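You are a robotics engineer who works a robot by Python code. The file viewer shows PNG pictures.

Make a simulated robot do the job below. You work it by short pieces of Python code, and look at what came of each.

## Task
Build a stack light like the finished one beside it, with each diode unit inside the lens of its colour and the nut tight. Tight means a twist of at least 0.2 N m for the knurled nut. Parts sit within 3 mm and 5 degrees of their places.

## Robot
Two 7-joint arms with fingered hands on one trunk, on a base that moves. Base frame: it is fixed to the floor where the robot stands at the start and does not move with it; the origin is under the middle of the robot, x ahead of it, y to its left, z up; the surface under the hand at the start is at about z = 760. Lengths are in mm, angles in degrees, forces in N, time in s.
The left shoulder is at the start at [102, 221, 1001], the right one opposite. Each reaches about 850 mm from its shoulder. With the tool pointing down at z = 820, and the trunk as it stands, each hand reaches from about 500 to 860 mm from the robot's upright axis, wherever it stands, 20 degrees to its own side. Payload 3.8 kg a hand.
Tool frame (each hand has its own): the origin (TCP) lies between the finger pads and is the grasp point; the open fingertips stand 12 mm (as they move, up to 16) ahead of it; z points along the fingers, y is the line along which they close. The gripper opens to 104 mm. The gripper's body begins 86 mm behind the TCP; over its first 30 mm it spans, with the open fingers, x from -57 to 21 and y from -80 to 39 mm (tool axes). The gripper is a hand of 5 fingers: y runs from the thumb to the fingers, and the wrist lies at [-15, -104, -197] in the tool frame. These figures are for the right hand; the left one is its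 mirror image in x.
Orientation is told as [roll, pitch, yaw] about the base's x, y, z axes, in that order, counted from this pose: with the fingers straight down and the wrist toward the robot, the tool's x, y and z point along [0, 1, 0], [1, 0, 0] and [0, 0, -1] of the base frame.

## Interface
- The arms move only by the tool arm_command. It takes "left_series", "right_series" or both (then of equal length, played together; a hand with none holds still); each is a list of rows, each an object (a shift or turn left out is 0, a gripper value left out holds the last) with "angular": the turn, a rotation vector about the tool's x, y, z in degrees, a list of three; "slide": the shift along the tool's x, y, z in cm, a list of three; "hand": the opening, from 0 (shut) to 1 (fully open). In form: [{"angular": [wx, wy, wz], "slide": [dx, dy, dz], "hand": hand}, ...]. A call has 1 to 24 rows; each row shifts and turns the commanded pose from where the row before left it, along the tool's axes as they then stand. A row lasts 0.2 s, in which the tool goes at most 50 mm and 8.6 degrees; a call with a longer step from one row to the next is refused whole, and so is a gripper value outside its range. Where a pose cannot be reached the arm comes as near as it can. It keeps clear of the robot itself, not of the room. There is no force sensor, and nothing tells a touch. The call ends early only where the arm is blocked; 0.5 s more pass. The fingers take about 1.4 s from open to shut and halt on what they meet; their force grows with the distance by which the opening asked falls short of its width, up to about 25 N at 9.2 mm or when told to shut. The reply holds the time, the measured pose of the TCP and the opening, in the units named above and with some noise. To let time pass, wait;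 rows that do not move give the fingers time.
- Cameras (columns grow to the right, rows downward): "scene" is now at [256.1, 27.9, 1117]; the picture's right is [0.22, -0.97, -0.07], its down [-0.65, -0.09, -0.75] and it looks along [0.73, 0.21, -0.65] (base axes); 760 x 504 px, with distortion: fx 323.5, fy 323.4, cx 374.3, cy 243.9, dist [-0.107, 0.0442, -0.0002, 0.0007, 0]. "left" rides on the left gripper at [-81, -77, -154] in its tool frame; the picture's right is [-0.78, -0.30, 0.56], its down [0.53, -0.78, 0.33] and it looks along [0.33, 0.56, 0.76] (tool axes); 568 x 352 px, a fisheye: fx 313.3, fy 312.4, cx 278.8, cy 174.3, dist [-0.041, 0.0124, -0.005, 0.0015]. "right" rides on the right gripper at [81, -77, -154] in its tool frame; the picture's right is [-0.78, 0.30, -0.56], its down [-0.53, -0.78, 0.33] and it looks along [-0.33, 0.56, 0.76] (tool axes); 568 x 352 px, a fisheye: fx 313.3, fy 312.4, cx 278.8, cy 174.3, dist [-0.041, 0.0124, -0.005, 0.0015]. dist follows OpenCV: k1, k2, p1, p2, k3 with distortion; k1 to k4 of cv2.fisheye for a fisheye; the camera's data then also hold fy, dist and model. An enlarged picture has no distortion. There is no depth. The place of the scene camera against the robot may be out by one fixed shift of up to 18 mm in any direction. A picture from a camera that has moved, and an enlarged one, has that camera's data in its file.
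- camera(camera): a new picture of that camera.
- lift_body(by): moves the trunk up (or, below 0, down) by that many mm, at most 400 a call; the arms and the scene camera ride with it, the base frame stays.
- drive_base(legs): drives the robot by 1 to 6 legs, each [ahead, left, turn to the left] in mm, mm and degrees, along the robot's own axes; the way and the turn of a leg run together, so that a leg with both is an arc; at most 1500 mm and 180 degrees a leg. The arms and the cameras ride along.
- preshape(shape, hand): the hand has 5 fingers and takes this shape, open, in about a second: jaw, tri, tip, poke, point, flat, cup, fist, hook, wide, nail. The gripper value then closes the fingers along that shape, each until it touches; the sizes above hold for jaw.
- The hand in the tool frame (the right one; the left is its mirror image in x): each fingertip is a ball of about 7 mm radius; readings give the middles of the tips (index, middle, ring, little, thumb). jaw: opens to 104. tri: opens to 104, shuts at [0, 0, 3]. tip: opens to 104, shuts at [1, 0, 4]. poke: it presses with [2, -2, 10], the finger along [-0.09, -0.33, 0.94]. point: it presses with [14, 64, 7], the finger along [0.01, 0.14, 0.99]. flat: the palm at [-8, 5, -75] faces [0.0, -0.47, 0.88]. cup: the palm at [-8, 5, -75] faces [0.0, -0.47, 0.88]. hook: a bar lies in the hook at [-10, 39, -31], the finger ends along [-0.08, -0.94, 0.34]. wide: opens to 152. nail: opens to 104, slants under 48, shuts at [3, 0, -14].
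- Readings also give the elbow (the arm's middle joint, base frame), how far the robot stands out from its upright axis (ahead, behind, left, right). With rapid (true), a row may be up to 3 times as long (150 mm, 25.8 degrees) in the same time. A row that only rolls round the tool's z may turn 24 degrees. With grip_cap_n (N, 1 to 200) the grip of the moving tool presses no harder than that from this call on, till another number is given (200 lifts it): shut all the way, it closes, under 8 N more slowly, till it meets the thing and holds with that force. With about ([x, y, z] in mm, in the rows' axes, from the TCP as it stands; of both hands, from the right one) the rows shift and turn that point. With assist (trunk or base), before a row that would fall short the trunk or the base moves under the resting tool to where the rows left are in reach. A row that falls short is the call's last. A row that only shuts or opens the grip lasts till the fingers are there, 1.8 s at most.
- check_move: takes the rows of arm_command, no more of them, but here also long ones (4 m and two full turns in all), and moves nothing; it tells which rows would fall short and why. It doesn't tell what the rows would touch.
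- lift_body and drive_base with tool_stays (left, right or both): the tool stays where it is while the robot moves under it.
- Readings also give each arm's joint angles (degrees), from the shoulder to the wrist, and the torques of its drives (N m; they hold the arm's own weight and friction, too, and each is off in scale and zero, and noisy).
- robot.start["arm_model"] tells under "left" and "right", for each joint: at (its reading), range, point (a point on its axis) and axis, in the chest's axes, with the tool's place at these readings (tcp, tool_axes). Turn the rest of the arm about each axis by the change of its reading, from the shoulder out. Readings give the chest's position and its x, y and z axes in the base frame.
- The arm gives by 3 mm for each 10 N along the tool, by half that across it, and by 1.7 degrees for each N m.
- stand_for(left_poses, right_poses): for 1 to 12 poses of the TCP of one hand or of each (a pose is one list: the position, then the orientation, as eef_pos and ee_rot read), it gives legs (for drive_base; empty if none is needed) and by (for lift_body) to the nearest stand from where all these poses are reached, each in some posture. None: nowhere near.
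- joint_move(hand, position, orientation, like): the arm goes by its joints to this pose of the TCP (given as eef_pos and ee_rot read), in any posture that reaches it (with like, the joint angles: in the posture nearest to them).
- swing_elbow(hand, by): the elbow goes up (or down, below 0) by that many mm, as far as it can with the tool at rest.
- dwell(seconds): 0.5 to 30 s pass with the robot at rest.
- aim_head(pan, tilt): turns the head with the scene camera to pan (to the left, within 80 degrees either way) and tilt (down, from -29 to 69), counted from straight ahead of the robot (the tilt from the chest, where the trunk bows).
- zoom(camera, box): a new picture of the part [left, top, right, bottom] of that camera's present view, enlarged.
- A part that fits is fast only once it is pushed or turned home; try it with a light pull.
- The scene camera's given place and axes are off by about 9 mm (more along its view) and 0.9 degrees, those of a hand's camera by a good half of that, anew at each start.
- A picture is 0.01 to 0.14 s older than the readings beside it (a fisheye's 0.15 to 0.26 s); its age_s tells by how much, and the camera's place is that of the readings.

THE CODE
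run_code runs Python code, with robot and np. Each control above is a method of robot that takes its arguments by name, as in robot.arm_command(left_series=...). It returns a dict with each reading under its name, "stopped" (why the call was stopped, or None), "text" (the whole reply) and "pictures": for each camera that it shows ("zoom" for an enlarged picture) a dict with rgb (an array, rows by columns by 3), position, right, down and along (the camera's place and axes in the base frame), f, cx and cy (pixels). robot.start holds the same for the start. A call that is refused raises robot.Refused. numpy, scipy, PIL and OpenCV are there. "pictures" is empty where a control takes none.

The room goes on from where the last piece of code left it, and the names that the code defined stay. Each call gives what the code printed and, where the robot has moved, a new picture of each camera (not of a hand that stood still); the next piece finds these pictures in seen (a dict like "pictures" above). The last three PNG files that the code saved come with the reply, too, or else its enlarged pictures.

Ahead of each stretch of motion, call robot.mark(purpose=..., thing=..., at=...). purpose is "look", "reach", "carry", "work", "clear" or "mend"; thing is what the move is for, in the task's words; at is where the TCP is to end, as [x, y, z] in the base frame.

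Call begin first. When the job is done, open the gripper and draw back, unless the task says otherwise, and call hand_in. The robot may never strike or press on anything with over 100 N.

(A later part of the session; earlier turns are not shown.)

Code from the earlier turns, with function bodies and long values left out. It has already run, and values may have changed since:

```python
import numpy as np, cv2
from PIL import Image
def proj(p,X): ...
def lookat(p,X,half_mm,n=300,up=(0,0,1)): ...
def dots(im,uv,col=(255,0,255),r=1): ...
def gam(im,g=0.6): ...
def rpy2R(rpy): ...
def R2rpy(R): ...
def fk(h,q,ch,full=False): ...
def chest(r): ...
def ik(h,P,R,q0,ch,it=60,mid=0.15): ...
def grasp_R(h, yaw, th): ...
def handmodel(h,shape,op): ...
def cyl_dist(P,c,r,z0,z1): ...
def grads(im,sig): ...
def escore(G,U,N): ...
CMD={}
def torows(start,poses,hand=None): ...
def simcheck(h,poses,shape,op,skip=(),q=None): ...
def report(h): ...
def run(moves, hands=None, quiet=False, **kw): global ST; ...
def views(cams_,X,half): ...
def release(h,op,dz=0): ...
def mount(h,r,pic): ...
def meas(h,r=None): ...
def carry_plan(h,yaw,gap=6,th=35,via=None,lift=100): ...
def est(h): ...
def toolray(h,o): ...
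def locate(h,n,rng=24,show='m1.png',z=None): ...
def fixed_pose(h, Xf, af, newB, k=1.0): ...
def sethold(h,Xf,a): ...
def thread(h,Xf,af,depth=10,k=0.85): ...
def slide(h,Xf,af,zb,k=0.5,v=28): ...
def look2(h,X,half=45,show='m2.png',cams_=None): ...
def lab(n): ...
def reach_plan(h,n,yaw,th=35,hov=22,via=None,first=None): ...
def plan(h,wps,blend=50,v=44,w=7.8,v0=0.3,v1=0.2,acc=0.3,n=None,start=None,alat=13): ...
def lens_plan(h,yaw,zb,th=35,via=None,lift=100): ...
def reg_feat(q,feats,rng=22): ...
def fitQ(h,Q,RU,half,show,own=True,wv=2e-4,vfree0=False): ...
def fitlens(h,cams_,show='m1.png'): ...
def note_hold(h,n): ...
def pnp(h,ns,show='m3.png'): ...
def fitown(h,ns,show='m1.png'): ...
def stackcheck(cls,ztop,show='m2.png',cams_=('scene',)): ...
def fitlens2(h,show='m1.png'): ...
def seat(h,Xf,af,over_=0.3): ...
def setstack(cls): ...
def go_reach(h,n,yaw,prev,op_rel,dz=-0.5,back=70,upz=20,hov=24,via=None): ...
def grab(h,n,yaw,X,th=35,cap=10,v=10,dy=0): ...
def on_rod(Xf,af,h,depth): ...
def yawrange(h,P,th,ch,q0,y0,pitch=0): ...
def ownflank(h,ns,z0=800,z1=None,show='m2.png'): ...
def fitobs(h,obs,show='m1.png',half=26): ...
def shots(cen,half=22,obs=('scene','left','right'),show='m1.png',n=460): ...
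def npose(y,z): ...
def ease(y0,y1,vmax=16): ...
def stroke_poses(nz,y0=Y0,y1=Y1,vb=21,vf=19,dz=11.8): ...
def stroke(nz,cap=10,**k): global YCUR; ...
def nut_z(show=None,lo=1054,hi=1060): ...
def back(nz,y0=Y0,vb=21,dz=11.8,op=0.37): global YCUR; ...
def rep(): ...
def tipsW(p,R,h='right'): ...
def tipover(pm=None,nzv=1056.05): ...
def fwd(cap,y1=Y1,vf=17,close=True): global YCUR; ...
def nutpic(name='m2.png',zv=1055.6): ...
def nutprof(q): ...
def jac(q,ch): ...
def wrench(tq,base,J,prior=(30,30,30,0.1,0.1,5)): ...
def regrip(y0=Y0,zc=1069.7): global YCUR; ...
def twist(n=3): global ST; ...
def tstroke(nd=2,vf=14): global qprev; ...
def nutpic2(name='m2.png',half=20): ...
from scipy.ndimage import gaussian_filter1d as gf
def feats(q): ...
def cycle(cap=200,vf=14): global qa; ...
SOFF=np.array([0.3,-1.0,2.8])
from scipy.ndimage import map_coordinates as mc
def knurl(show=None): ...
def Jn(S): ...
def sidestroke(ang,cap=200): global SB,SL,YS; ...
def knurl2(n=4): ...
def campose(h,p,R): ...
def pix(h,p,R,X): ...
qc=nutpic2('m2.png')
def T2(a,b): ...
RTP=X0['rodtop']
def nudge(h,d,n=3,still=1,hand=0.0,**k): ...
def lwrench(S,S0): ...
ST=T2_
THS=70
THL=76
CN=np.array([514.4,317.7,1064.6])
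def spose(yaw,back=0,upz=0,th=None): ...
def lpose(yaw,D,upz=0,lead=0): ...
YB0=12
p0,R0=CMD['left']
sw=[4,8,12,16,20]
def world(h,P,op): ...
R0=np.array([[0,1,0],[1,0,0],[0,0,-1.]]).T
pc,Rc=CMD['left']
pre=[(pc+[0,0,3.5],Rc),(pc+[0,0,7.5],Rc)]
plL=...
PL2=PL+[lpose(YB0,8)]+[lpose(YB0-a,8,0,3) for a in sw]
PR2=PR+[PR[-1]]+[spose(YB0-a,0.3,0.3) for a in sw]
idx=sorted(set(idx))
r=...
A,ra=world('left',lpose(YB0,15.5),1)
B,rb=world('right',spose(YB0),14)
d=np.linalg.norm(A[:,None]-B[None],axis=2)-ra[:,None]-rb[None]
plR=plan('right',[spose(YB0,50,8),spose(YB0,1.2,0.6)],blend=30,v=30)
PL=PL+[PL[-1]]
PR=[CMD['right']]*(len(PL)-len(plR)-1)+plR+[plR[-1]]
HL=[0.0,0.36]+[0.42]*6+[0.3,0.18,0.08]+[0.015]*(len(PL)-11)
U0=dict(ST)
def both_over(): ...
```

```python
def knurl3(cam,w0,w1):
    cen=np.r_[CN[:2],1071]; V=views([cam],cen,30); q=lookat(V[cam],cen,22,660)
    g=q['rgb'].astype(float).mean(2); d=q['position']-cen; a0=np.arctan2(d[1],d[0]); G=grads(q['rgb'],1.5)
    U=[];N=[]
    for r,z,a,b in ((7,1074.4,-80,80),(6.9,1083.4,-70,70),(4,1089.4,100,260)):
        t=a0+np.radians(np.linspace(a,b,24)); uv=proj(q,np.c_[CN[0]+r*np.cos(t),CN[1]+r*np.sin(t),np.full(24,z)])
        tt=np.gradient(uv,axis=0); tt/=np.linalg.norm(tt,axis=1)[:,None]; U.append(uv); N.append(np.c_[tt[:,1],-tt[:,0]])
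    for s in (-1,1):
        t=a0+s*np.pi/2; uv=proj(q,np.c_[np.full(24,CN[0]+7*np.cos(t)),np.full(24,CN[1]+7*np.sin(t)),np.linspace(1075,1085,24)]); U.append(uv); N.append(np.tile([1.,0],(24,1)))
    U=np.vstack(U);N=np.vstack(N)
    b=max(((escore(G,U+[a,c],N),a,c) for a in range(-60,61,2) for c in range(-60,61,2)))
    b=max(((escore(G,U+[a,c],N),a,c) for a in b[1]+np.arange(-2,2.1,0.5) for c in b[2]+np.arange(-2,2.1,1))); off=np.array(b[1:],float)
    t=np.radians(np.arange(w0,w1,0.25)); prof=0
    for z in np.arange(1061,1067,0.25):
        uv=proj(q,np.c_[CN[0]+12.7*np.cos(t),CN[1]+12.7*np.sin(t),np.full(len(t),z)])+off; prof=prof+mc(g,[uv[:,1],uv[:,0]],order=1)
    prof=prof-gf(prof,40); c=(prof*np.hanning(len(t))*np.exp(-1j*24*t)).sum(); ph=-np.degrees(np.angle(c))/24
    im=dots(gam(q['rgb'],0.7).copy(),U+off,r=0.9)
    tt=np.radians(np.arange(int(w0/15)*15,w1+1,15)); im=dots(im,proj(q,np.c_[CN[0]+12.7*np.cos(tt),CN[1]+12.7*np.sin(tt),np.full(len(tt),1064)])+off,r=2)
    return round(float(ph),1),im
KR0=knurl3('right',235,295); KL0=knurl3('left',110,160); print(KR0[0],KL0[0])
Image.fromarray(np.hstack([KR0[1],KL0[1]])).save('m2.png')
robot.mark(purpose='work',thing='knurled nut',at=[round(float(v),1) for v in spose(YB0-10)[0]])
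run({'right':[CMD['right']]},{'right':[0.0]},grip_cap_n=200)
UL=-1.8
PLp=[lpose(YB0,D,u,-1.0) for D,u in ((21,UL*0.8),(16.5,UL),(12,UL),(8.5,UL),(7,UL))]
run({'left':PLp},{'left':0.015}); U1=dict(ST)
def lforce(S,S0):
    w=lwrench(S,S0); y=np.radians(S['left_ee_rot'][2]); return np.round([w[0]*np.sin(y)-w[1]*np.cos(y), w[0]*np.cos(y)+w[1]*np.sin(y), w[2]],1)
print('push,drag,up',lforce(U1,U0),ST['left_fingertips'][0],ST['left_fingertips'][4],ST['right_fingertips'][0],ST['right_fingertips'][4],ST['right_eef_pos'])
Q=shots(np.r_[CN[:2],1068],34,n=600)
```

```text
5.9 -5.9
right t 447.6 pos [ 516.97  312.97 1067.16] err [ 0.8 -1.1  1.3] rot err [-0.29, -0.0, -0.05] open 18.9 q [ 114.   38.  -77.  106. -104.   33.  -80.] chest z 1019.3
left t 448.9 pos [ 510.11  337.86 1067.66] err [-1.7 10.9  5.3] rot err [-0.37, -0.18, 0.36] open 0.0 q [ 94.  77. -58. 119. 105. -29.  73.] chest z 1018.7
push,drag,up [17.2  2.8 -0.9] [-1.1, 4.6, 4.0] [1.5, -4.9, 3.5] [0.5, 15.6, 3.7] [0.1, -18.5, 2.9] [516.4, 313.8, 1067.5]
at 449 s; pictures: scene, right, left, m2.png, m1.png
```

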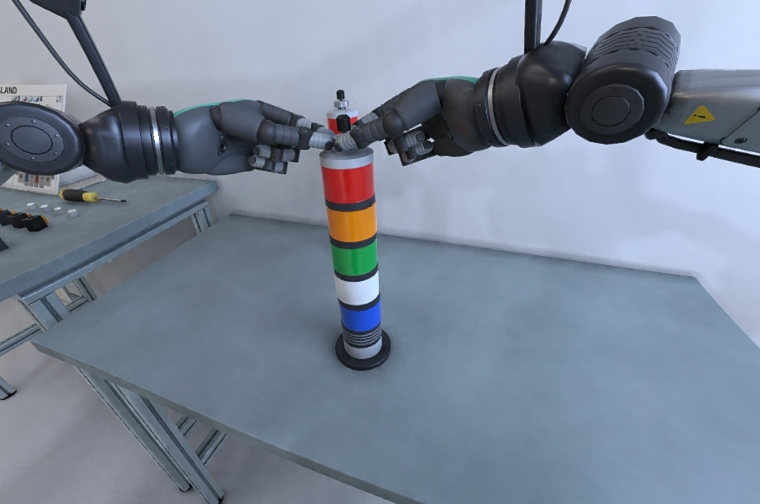

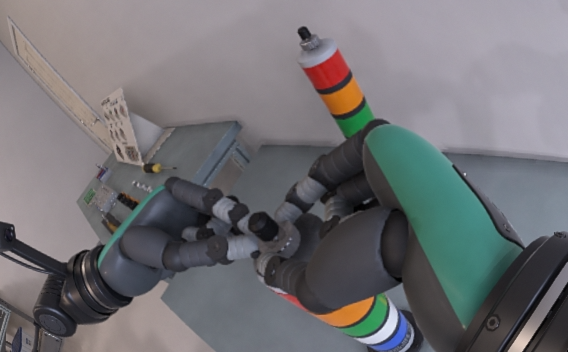

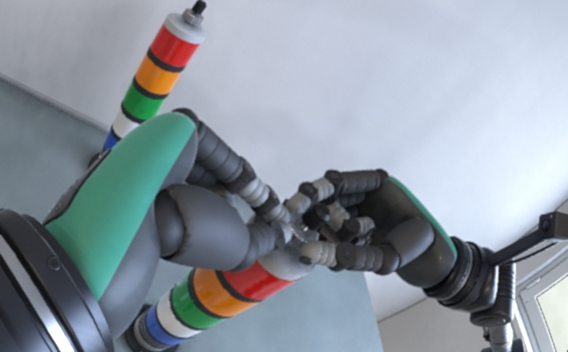

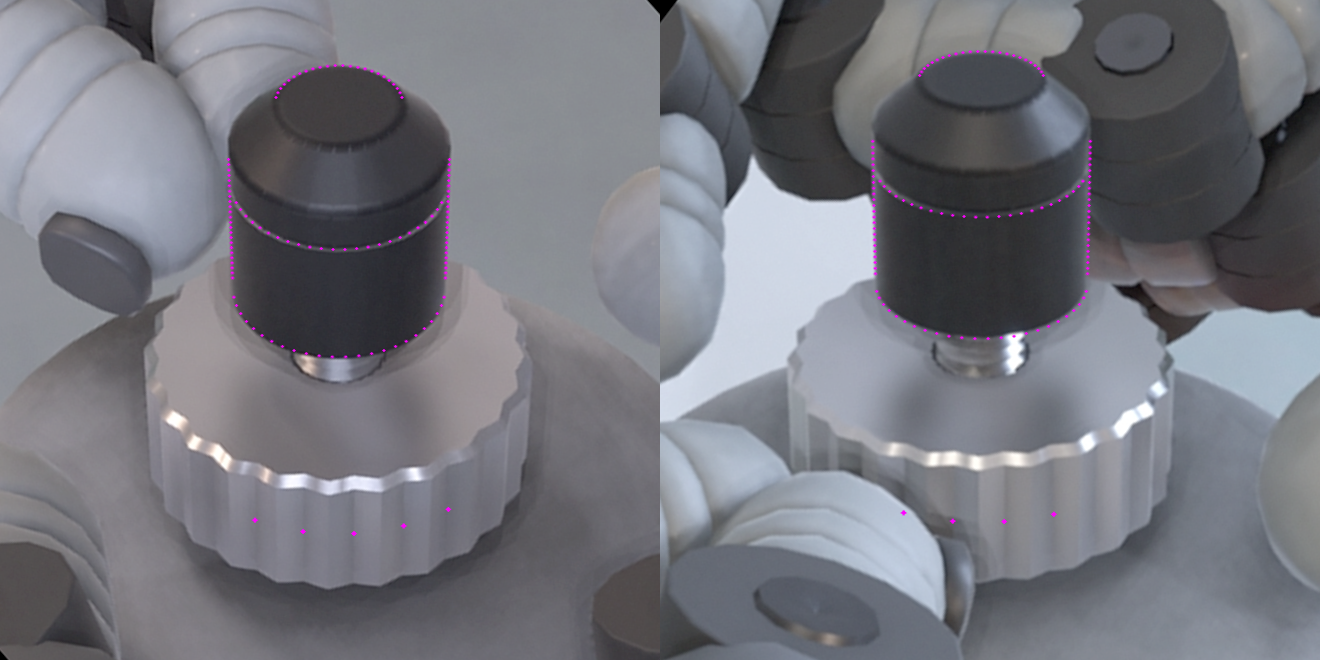

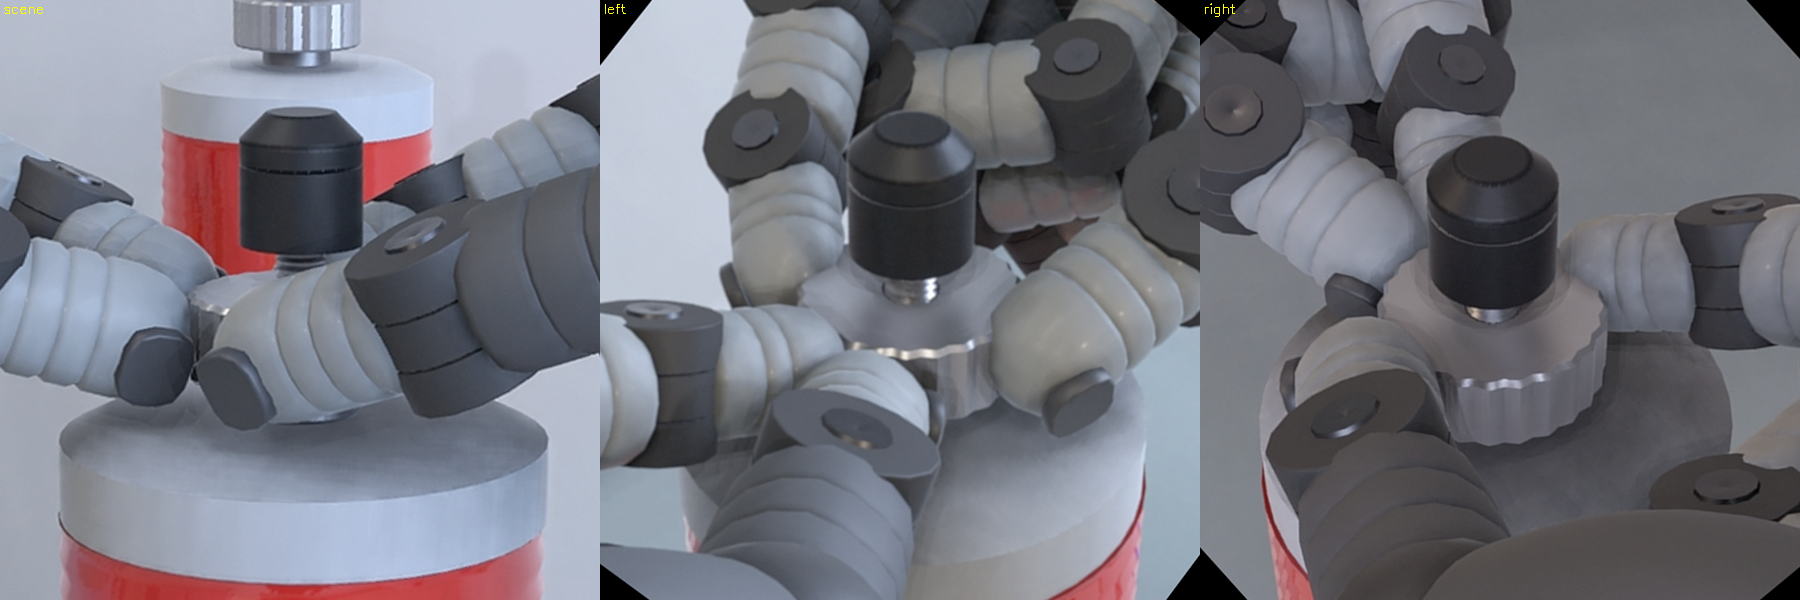

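```python
YB=YB0; LEAD=-1.0; DL=7.0; RBK=1.2; RUP=0.6
def swing2(ang,lead,D=None,n=3):
    global YB,LEAD,DL,U2
    D=DL if D is None else D; t=np.linspace(0,1,n+1)[1:]; s=0.6*t+0.4*t*t*(3-2*t)
    Pl=[lpose(YB-ang*a,DL+(D-DL)*a,UL,LEAD+(lead-LEAD)*a) for a in s]; Pr=[spose(YB-ang*a,RBK,RUP) for a in s]
    robot.mark(purpose='work',thing='knurled nut',at=[round(float(v),1) for v in Pr[-1][0]])
    run({'left':Pl+[Pl[-1]],'right':Pr+[Pr[-1]]},{'left':0.015,'right':0.0}); YB-=ang; LEAD=lead; DL=D; U2=dict(ST)
    print('push,drag,up',lforce(U2,U0),'L',ST['left_fingertips'][0],ST['left_fingertips'][4],'R',ST['right_fingertips'][0],ST['right_fingertips'][4])
swing2(10,2.5)
KR1=knurl3('right',235,295); print(KR0[0],KR1[0])
Image.fromarray(np.hstack([KR0[1],KR1[1]])).save('m2.png')
Q=shots(np.r_[CN[:2],1068],34,n=600)
```

```text
left t 449.9 pos [ 517.76  339.45 1066.92] err [ 0.7 12.   4.5] rot err [-0.28, -0.27, 0.66] open 0.0 q [ 92.  72. -55. 110. 125. -36.  49.] chest z 1020.0
right t 449.9 pos [ 514.97  313.15 1067.23] err [-0.6 -0.7  1.4] rot err [-0.31, 0.03, 0.33] open 17.8 q [ 115.   38.  -77.  112. -124.   41.  -57.] chest z 1020.0
push,drag,up [18.3  2.5 -0.2] L [-2.9, 1.6, 2.5] [1.2, -9.0, 4.7] R [0.0, 15.7, 4.6] [-0.6, -18.2, 2.6]
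5.9 5.9
at 450 s; pictures: scene, right, left, m2.png, m1.png
```

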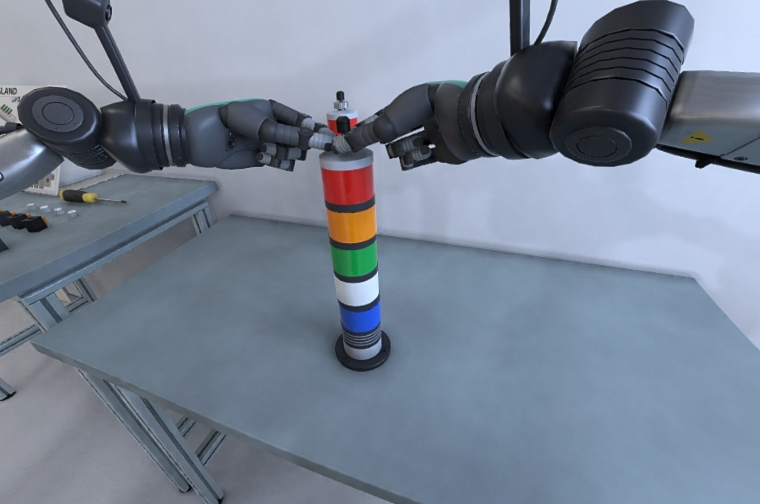

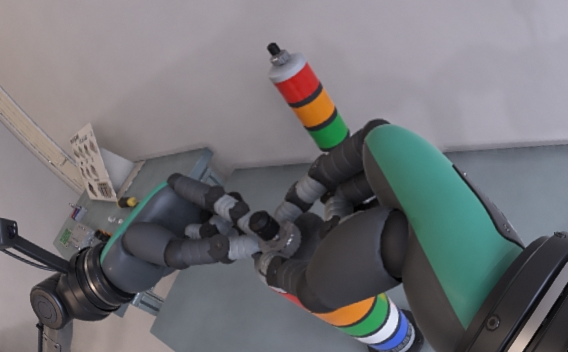

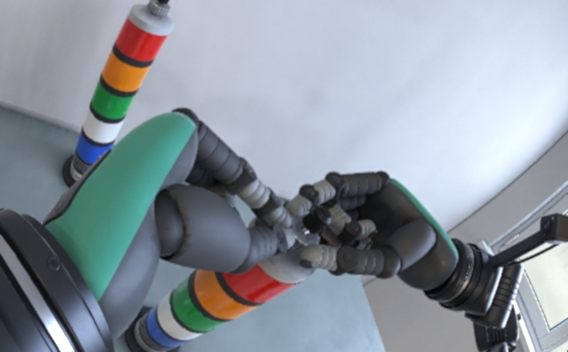

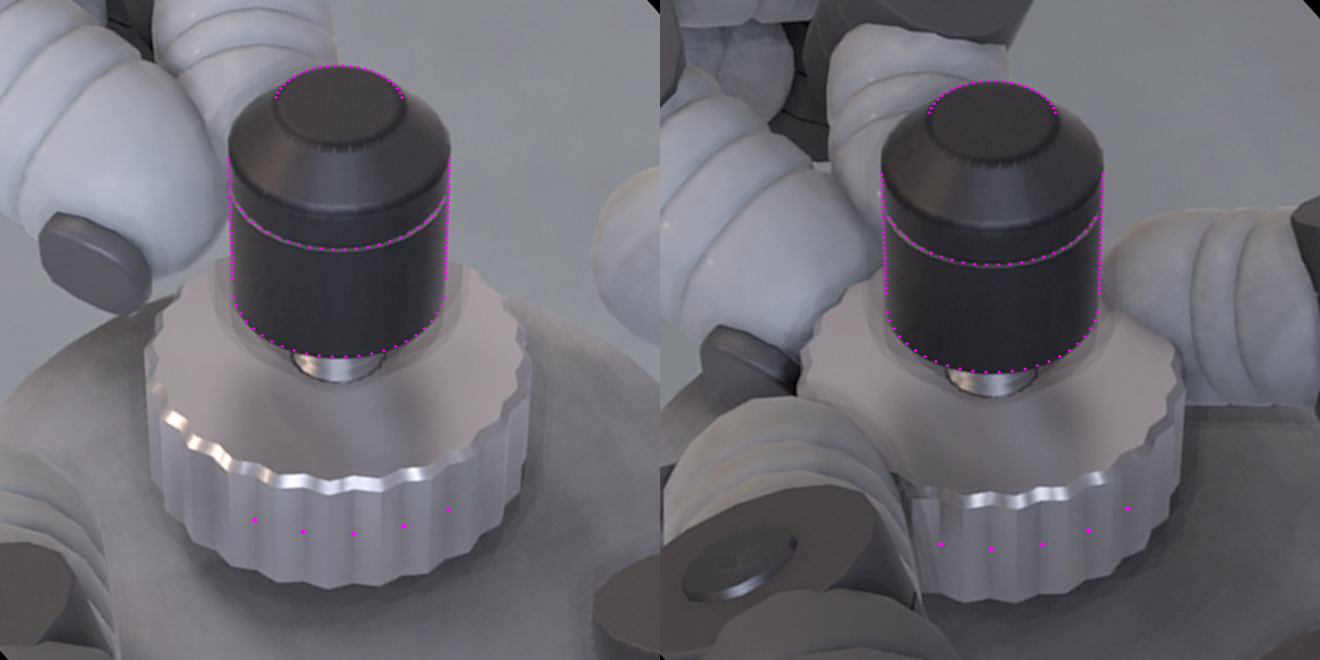

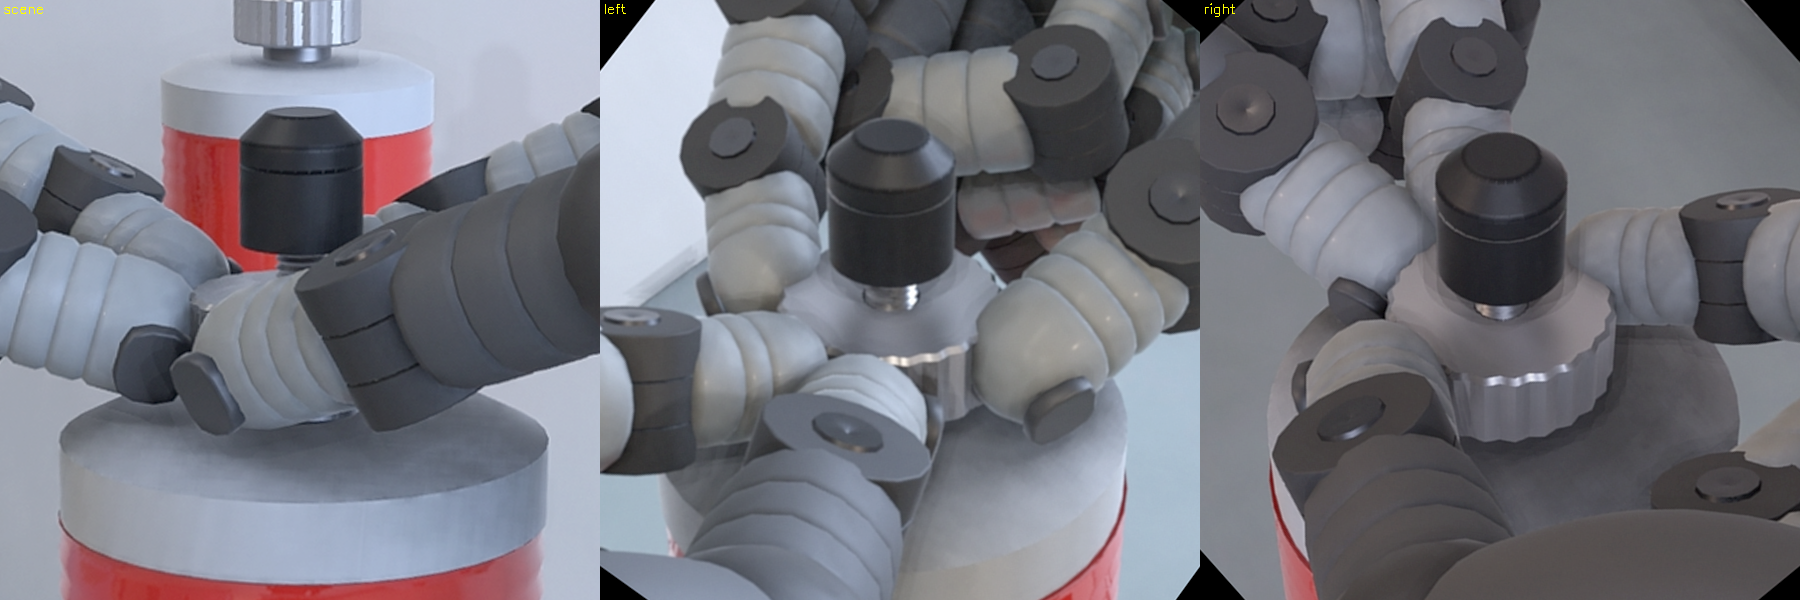

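```python
swing2(6,10.0,D=6.0)
KR2=knurl3('right',235,295); print(KR0[0],KR1[0],KR2[0])
Image.fromarray(np.hstack([KR0[1],KR2[1]])).save('m2.png')
Q=shots(np.r_[CN[:2],1068],34,n=600)
```

```text
left t 451.1 pos [ 523.21  336.25 1067.09] err [-2.3 10.7  4.7] rot err [-0.4, -0.36, -0.26] open 0.0 q [ 90.  66. -52. 102. 132. -44.  39.] chest z 1019.1
right t 451.1 pos [ 512.32  311.61 1067.65] err [-2.8 -2.1  1.8] rot err [-0.13, -0.06, 0.34] open 18.2 q [ 114.   37.  -77.  115. -132.   48.  -48.] chest z 1019.1
push,drag,up [17.7  8.5 -0.9] L [-3.1, -0.9, 2.5] [3.3, -13.1, 4.7] R [-0.4, 17.7, 4.5] [-2.1, -16.8, 2.0]
5.9 5.9 6.0
at 451 s; pictures: scene, right, left, m2.png, m1.png
```

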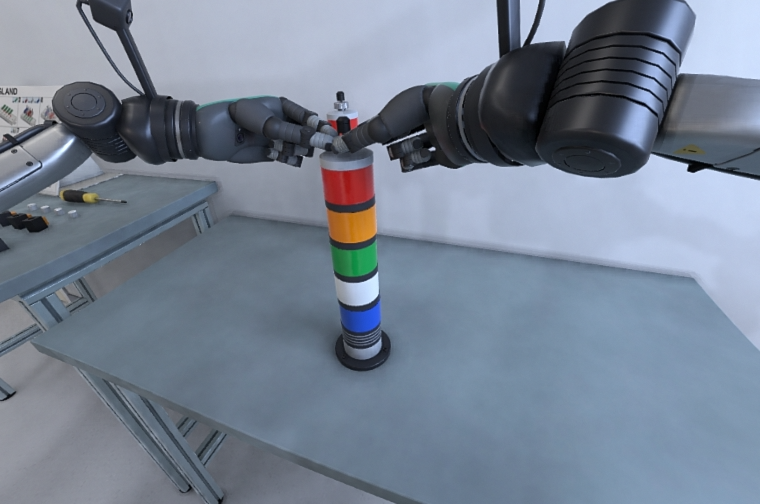

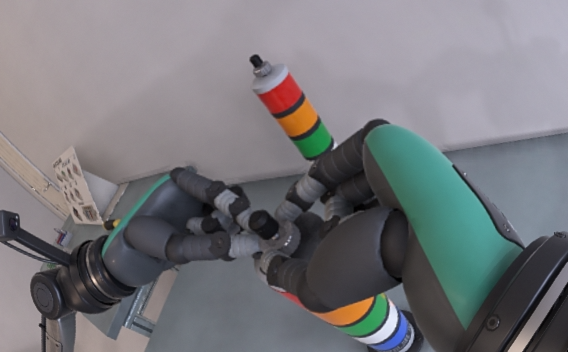

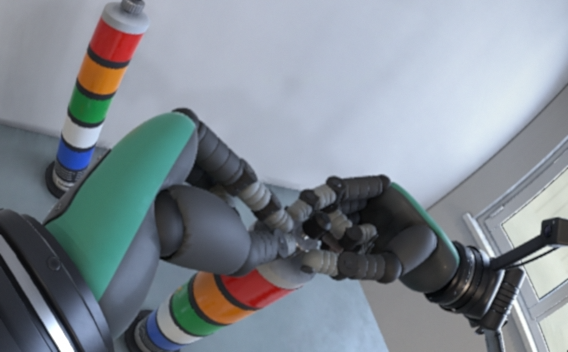

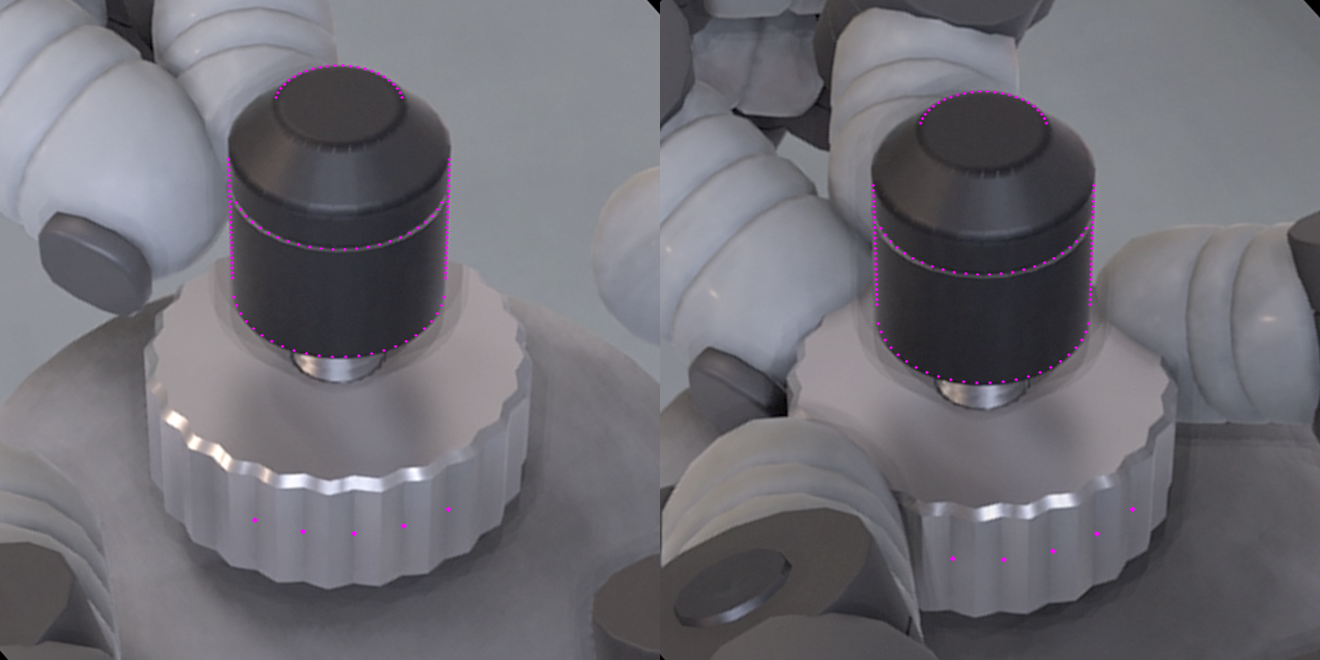

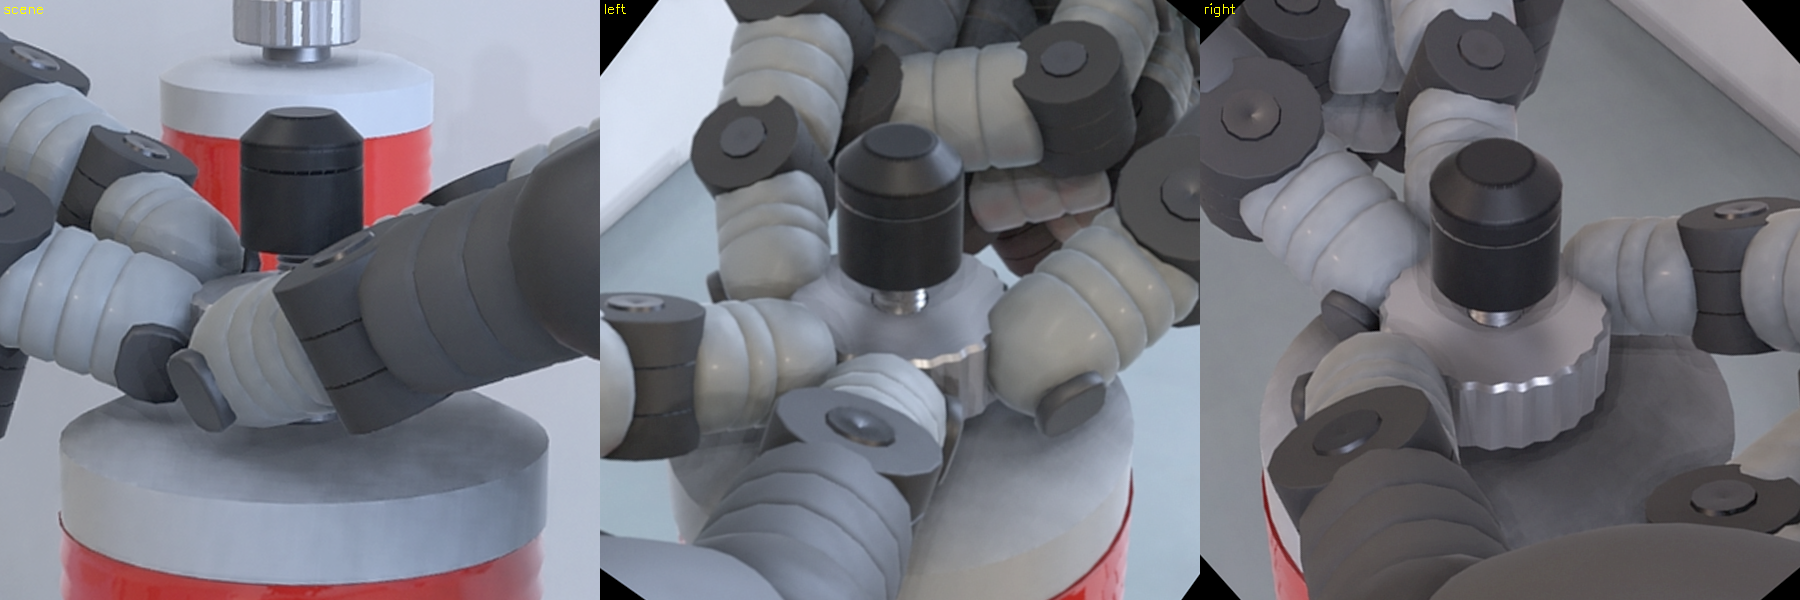

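```python
swing2(7,12.5,D=4.5)
KR3=knurl3('right',230,285); print(KR0[0],KR1[0],KR2[0],KR3[0])
Image.fromarray(np.hstack([KR0[1],KR3[1]])).save('m2.png')
Q=shots(np.r_[CN[:2],1068],34,n=600)
```

```text
left t 452.0 pos [ 525.84  335.27 1068.1 ] err [-2.8 13.1  5.7] rot err [-0.21, -0.18, -0.16] open 0.0 q [ 90.  60. -50.  94. 135. -53.  33.] chest z 1019.1
right t 452.0 pos [ 513.34  311.55 1068.13] err [-1.3 -2.1  2.3] rot err [0.09, 0.03, 0.31] open 18.1 q [ 115.   34.  -76.  117. -139.   57.  -39.] chest z 1019.1
push,drag,up [20.  11.   0.9] L [-2.7, -2.8, 1.4] [4.2, -14.5, 5.1] R [-0.4, 17.7, 4.5] [-1.9, -15.5, 1.7]
5.9 5.9 6.0 5.6
at 452 s; pictures: scene, right, left, m2.png, m1.png
```

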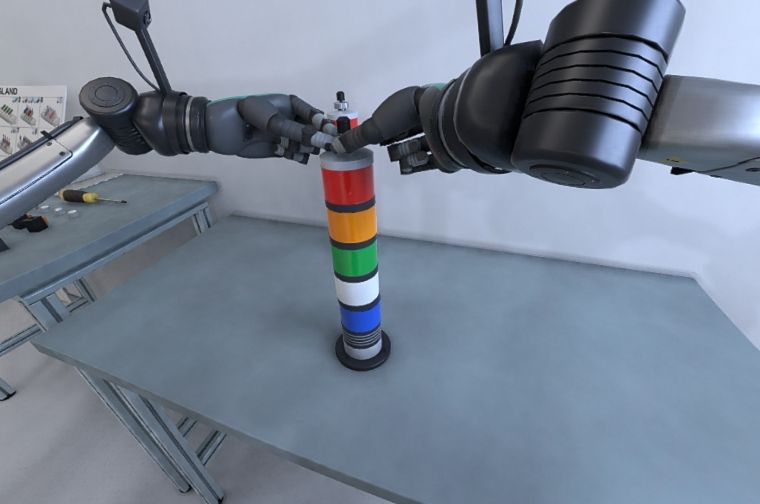

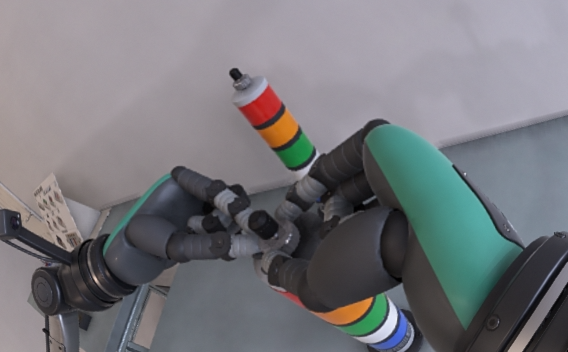

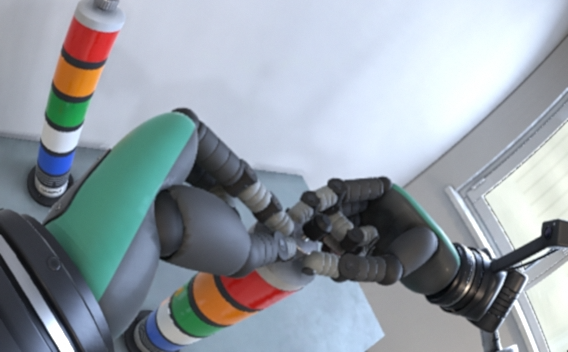

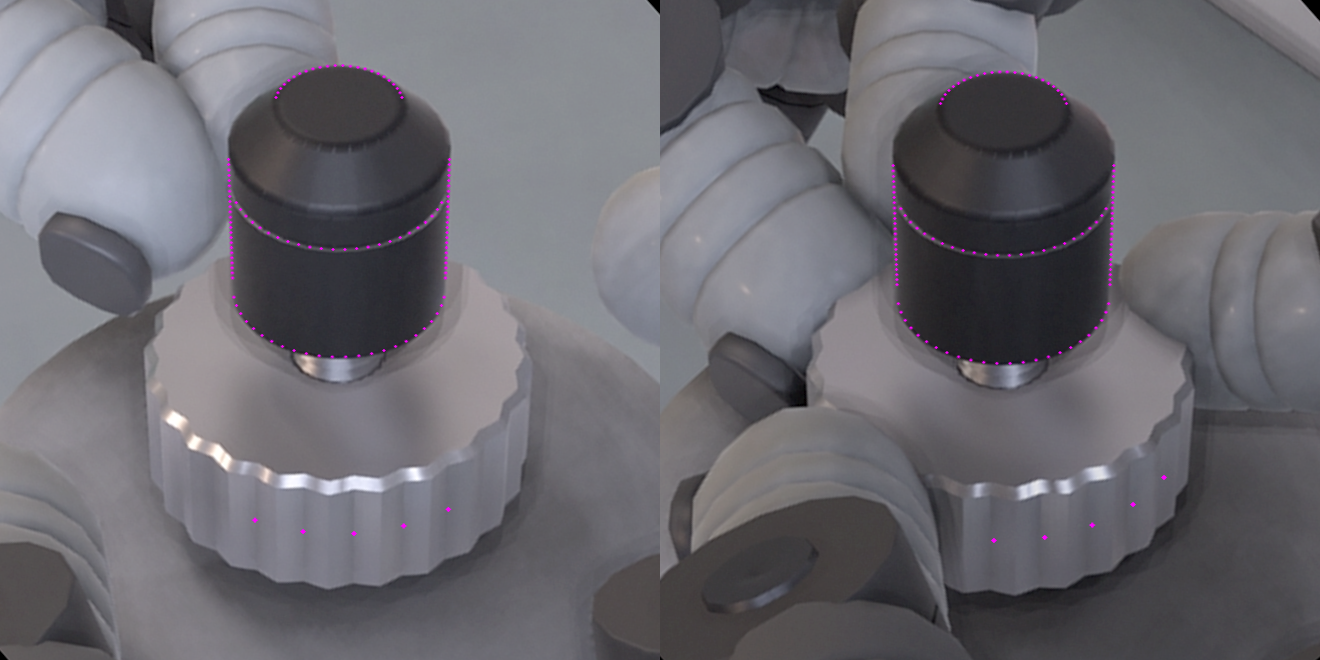

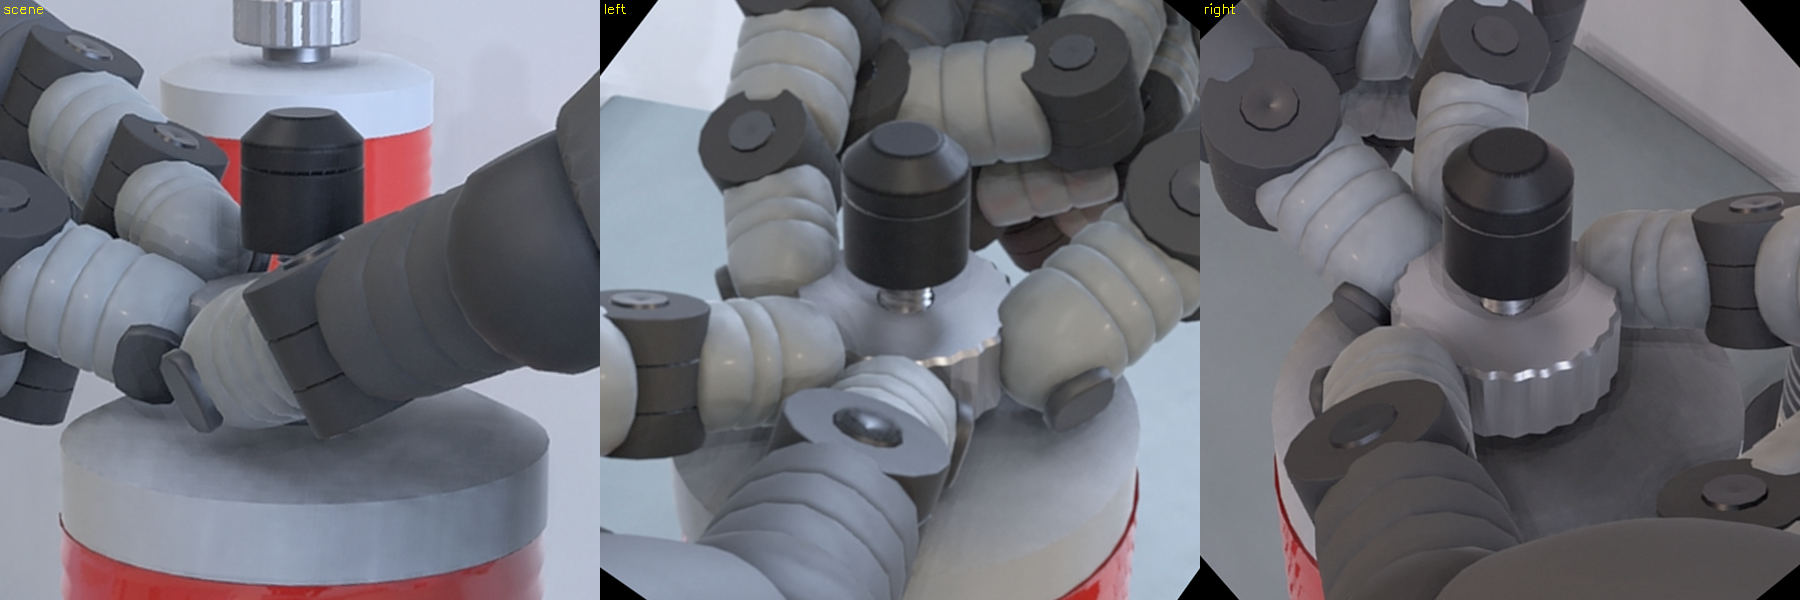

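```python
Pl=[lpose(YB,D,u,l) for D,u,l in ((9,-1.2,9.0),(16,-0.3,5.0),(26,1.5,2.0))]
Pr=[CMD['right'],CMD['right'],spose(YB,5,1.5)]
pl_=plan('left',[lpose(YB,60,10),(np.array([505,480,1095.]),grasp_R('left',-5,62))],blend=30,v=34,v0=0.4,start=Pl[-1])
pr_=plan('right',[spose(YB,45,10),(np.array([520,160,1095.]),grasp_R('right',0,62))],blend=30,v=34,v0=0.25,start=Pr[-1])
PL=Pl+pl_; PR=Pr+pr_; n=max(len(PL),len(PR)); PL+= [PL[-1]]*(n-len(PL)); PR+=[PR[-1]]*(n-len(PR))
HL=[0.015]*4+list(np.linspace(0.2,1,n-5))+[1.0]; HR=[0.3,0.45,0.45,0.5]+list(np.linspace(0.6,1,n-5))+[1.0]
simcheck('left',PL[3:],'tip',60,skip=('nut','cap')); simcheck('right',PR[2:],'tip',60,skip=('nut','cap'))
r=robot.check_move(left_series=torows(CMD['left'],PL),right_series=torows(CMD['right'],PR)); print(r['text'][:60],n)
assert 'every row is in reach' in r['text']
robot.mark(purpose='clear',thing='stack light',at=[520,160,1095])
run({'left':PL,'right':PR},{'left':HL,'right':HR})
qd=nutpic2('m2.png'); print(feats(qc),feats(qd))
ims=[]
for nm,c in (('mine',np.r_[RTP[:2],925.]),('samp',np.array([771,422,925.]))):
    V=views(['scene','right','left'],c,190)
    for k in V: ims.append(gam(lookat(V[k],c,180,800)['rgb'],0.8)[:,260:540])
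Image.fromarray(np.hstack(ims)).save('m1.png')
```

```text
left 8 rows; joint margin (31, 5, 0) ikerr 0.0 qend [ 84.  60. -23.  82. 116. -82.  34.] clear [('stack', (16, 0)), ('rod', (38, 0)), ('table', (139, 2)), ('samp', (145, 1))]
right 9 rows; joint margin (21, 4, 3) ikerr 0.0 qend [114.  61. -67. 117. -95.  48. -86.] clear [('stack', (4, 0)), ('rod', (25, 0)), ('samp', (213, 0)), ('table', (222, 8))]
every row is in reach
left fingertips at the last pose, as n 11
left t 454.7 pos [ 504.07  481.3  1095.95] err [-0.9  1.3  1. ] rot err [-0.17, -0.17, -0.14] open 86.2 q [ 98.  69. -48.  81. 130. -74.  28.] chest z 1020.6
right t 454.7 pos [ 519.6   159.65 1097.32] err [-0.4 -0.4  2.3] rot err [0.09, 0.06, -0.23] open 96.9 q [118.  61. -71. 118. -95.  47. -85.] chest z 1020.6
[ -2.36 658.08 698.37] [-11.21 659.26 699.57]
at 458 s; pictures: scene, right, left, m2.png, m1.png
```

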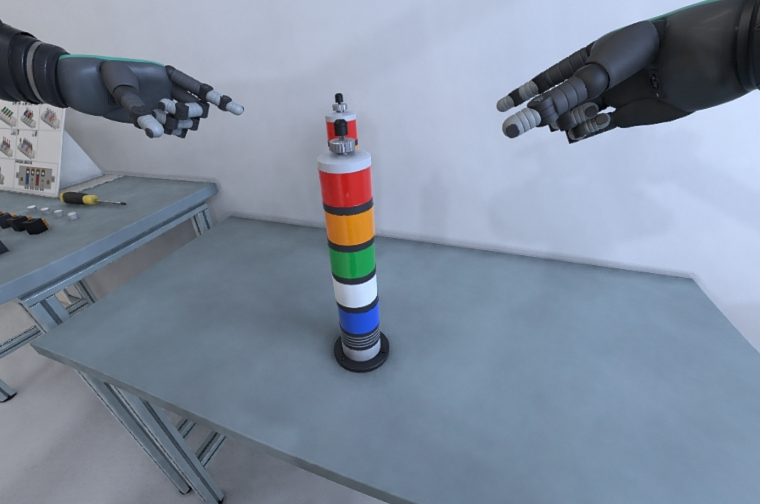

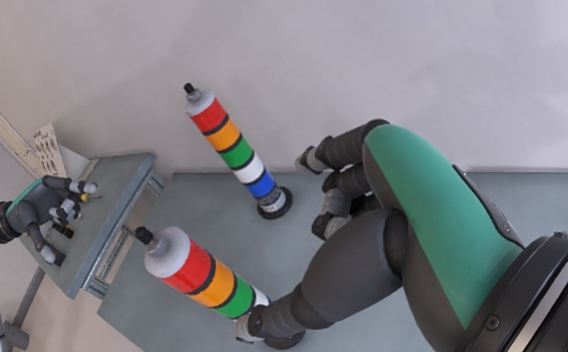

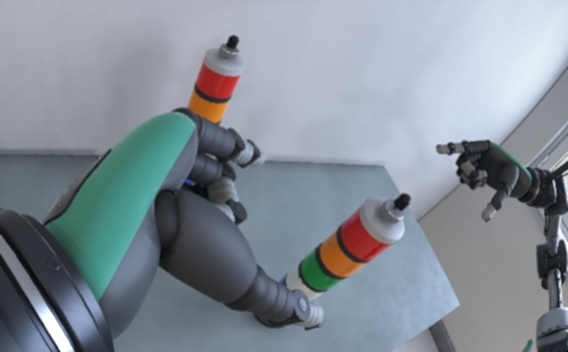

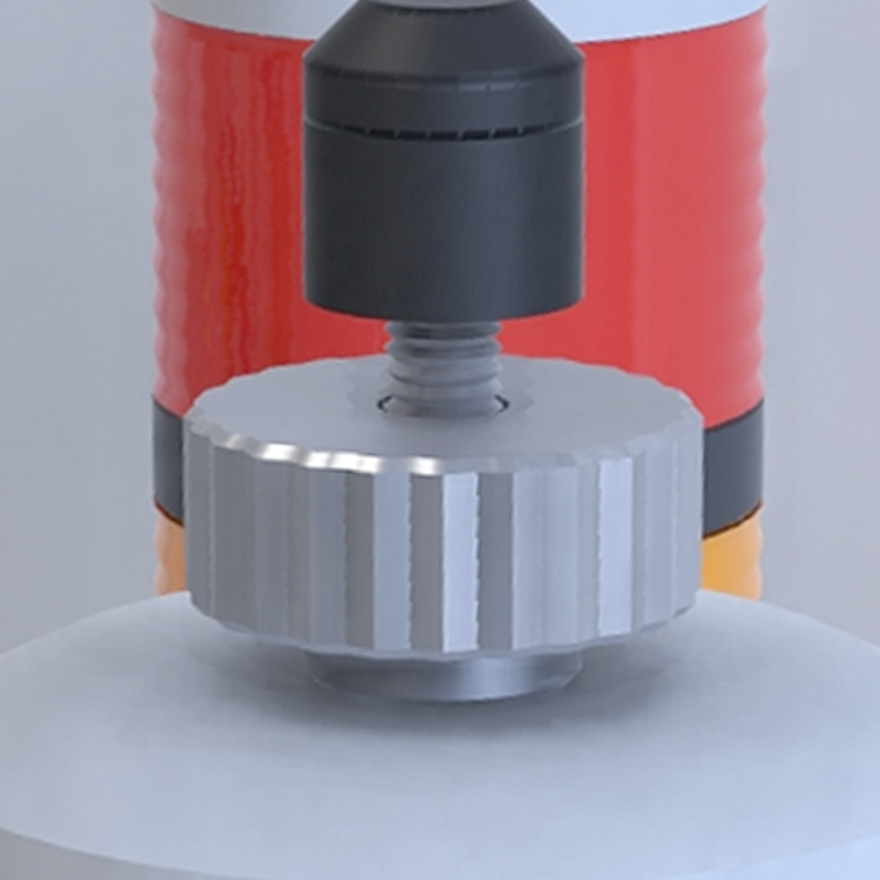

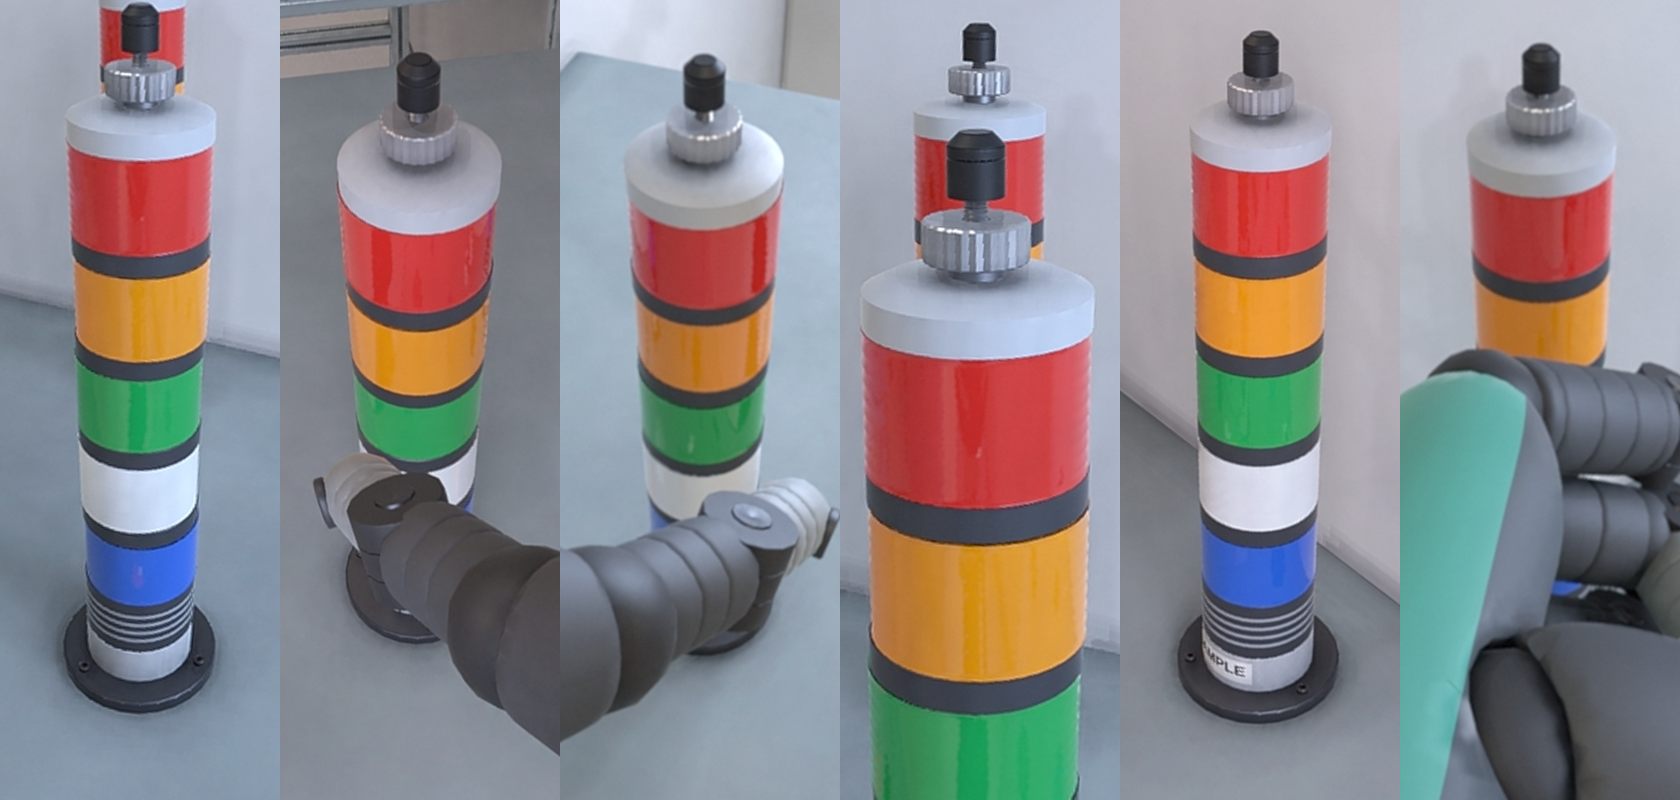

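Request:
hand_in()

```text
Handed in.
```

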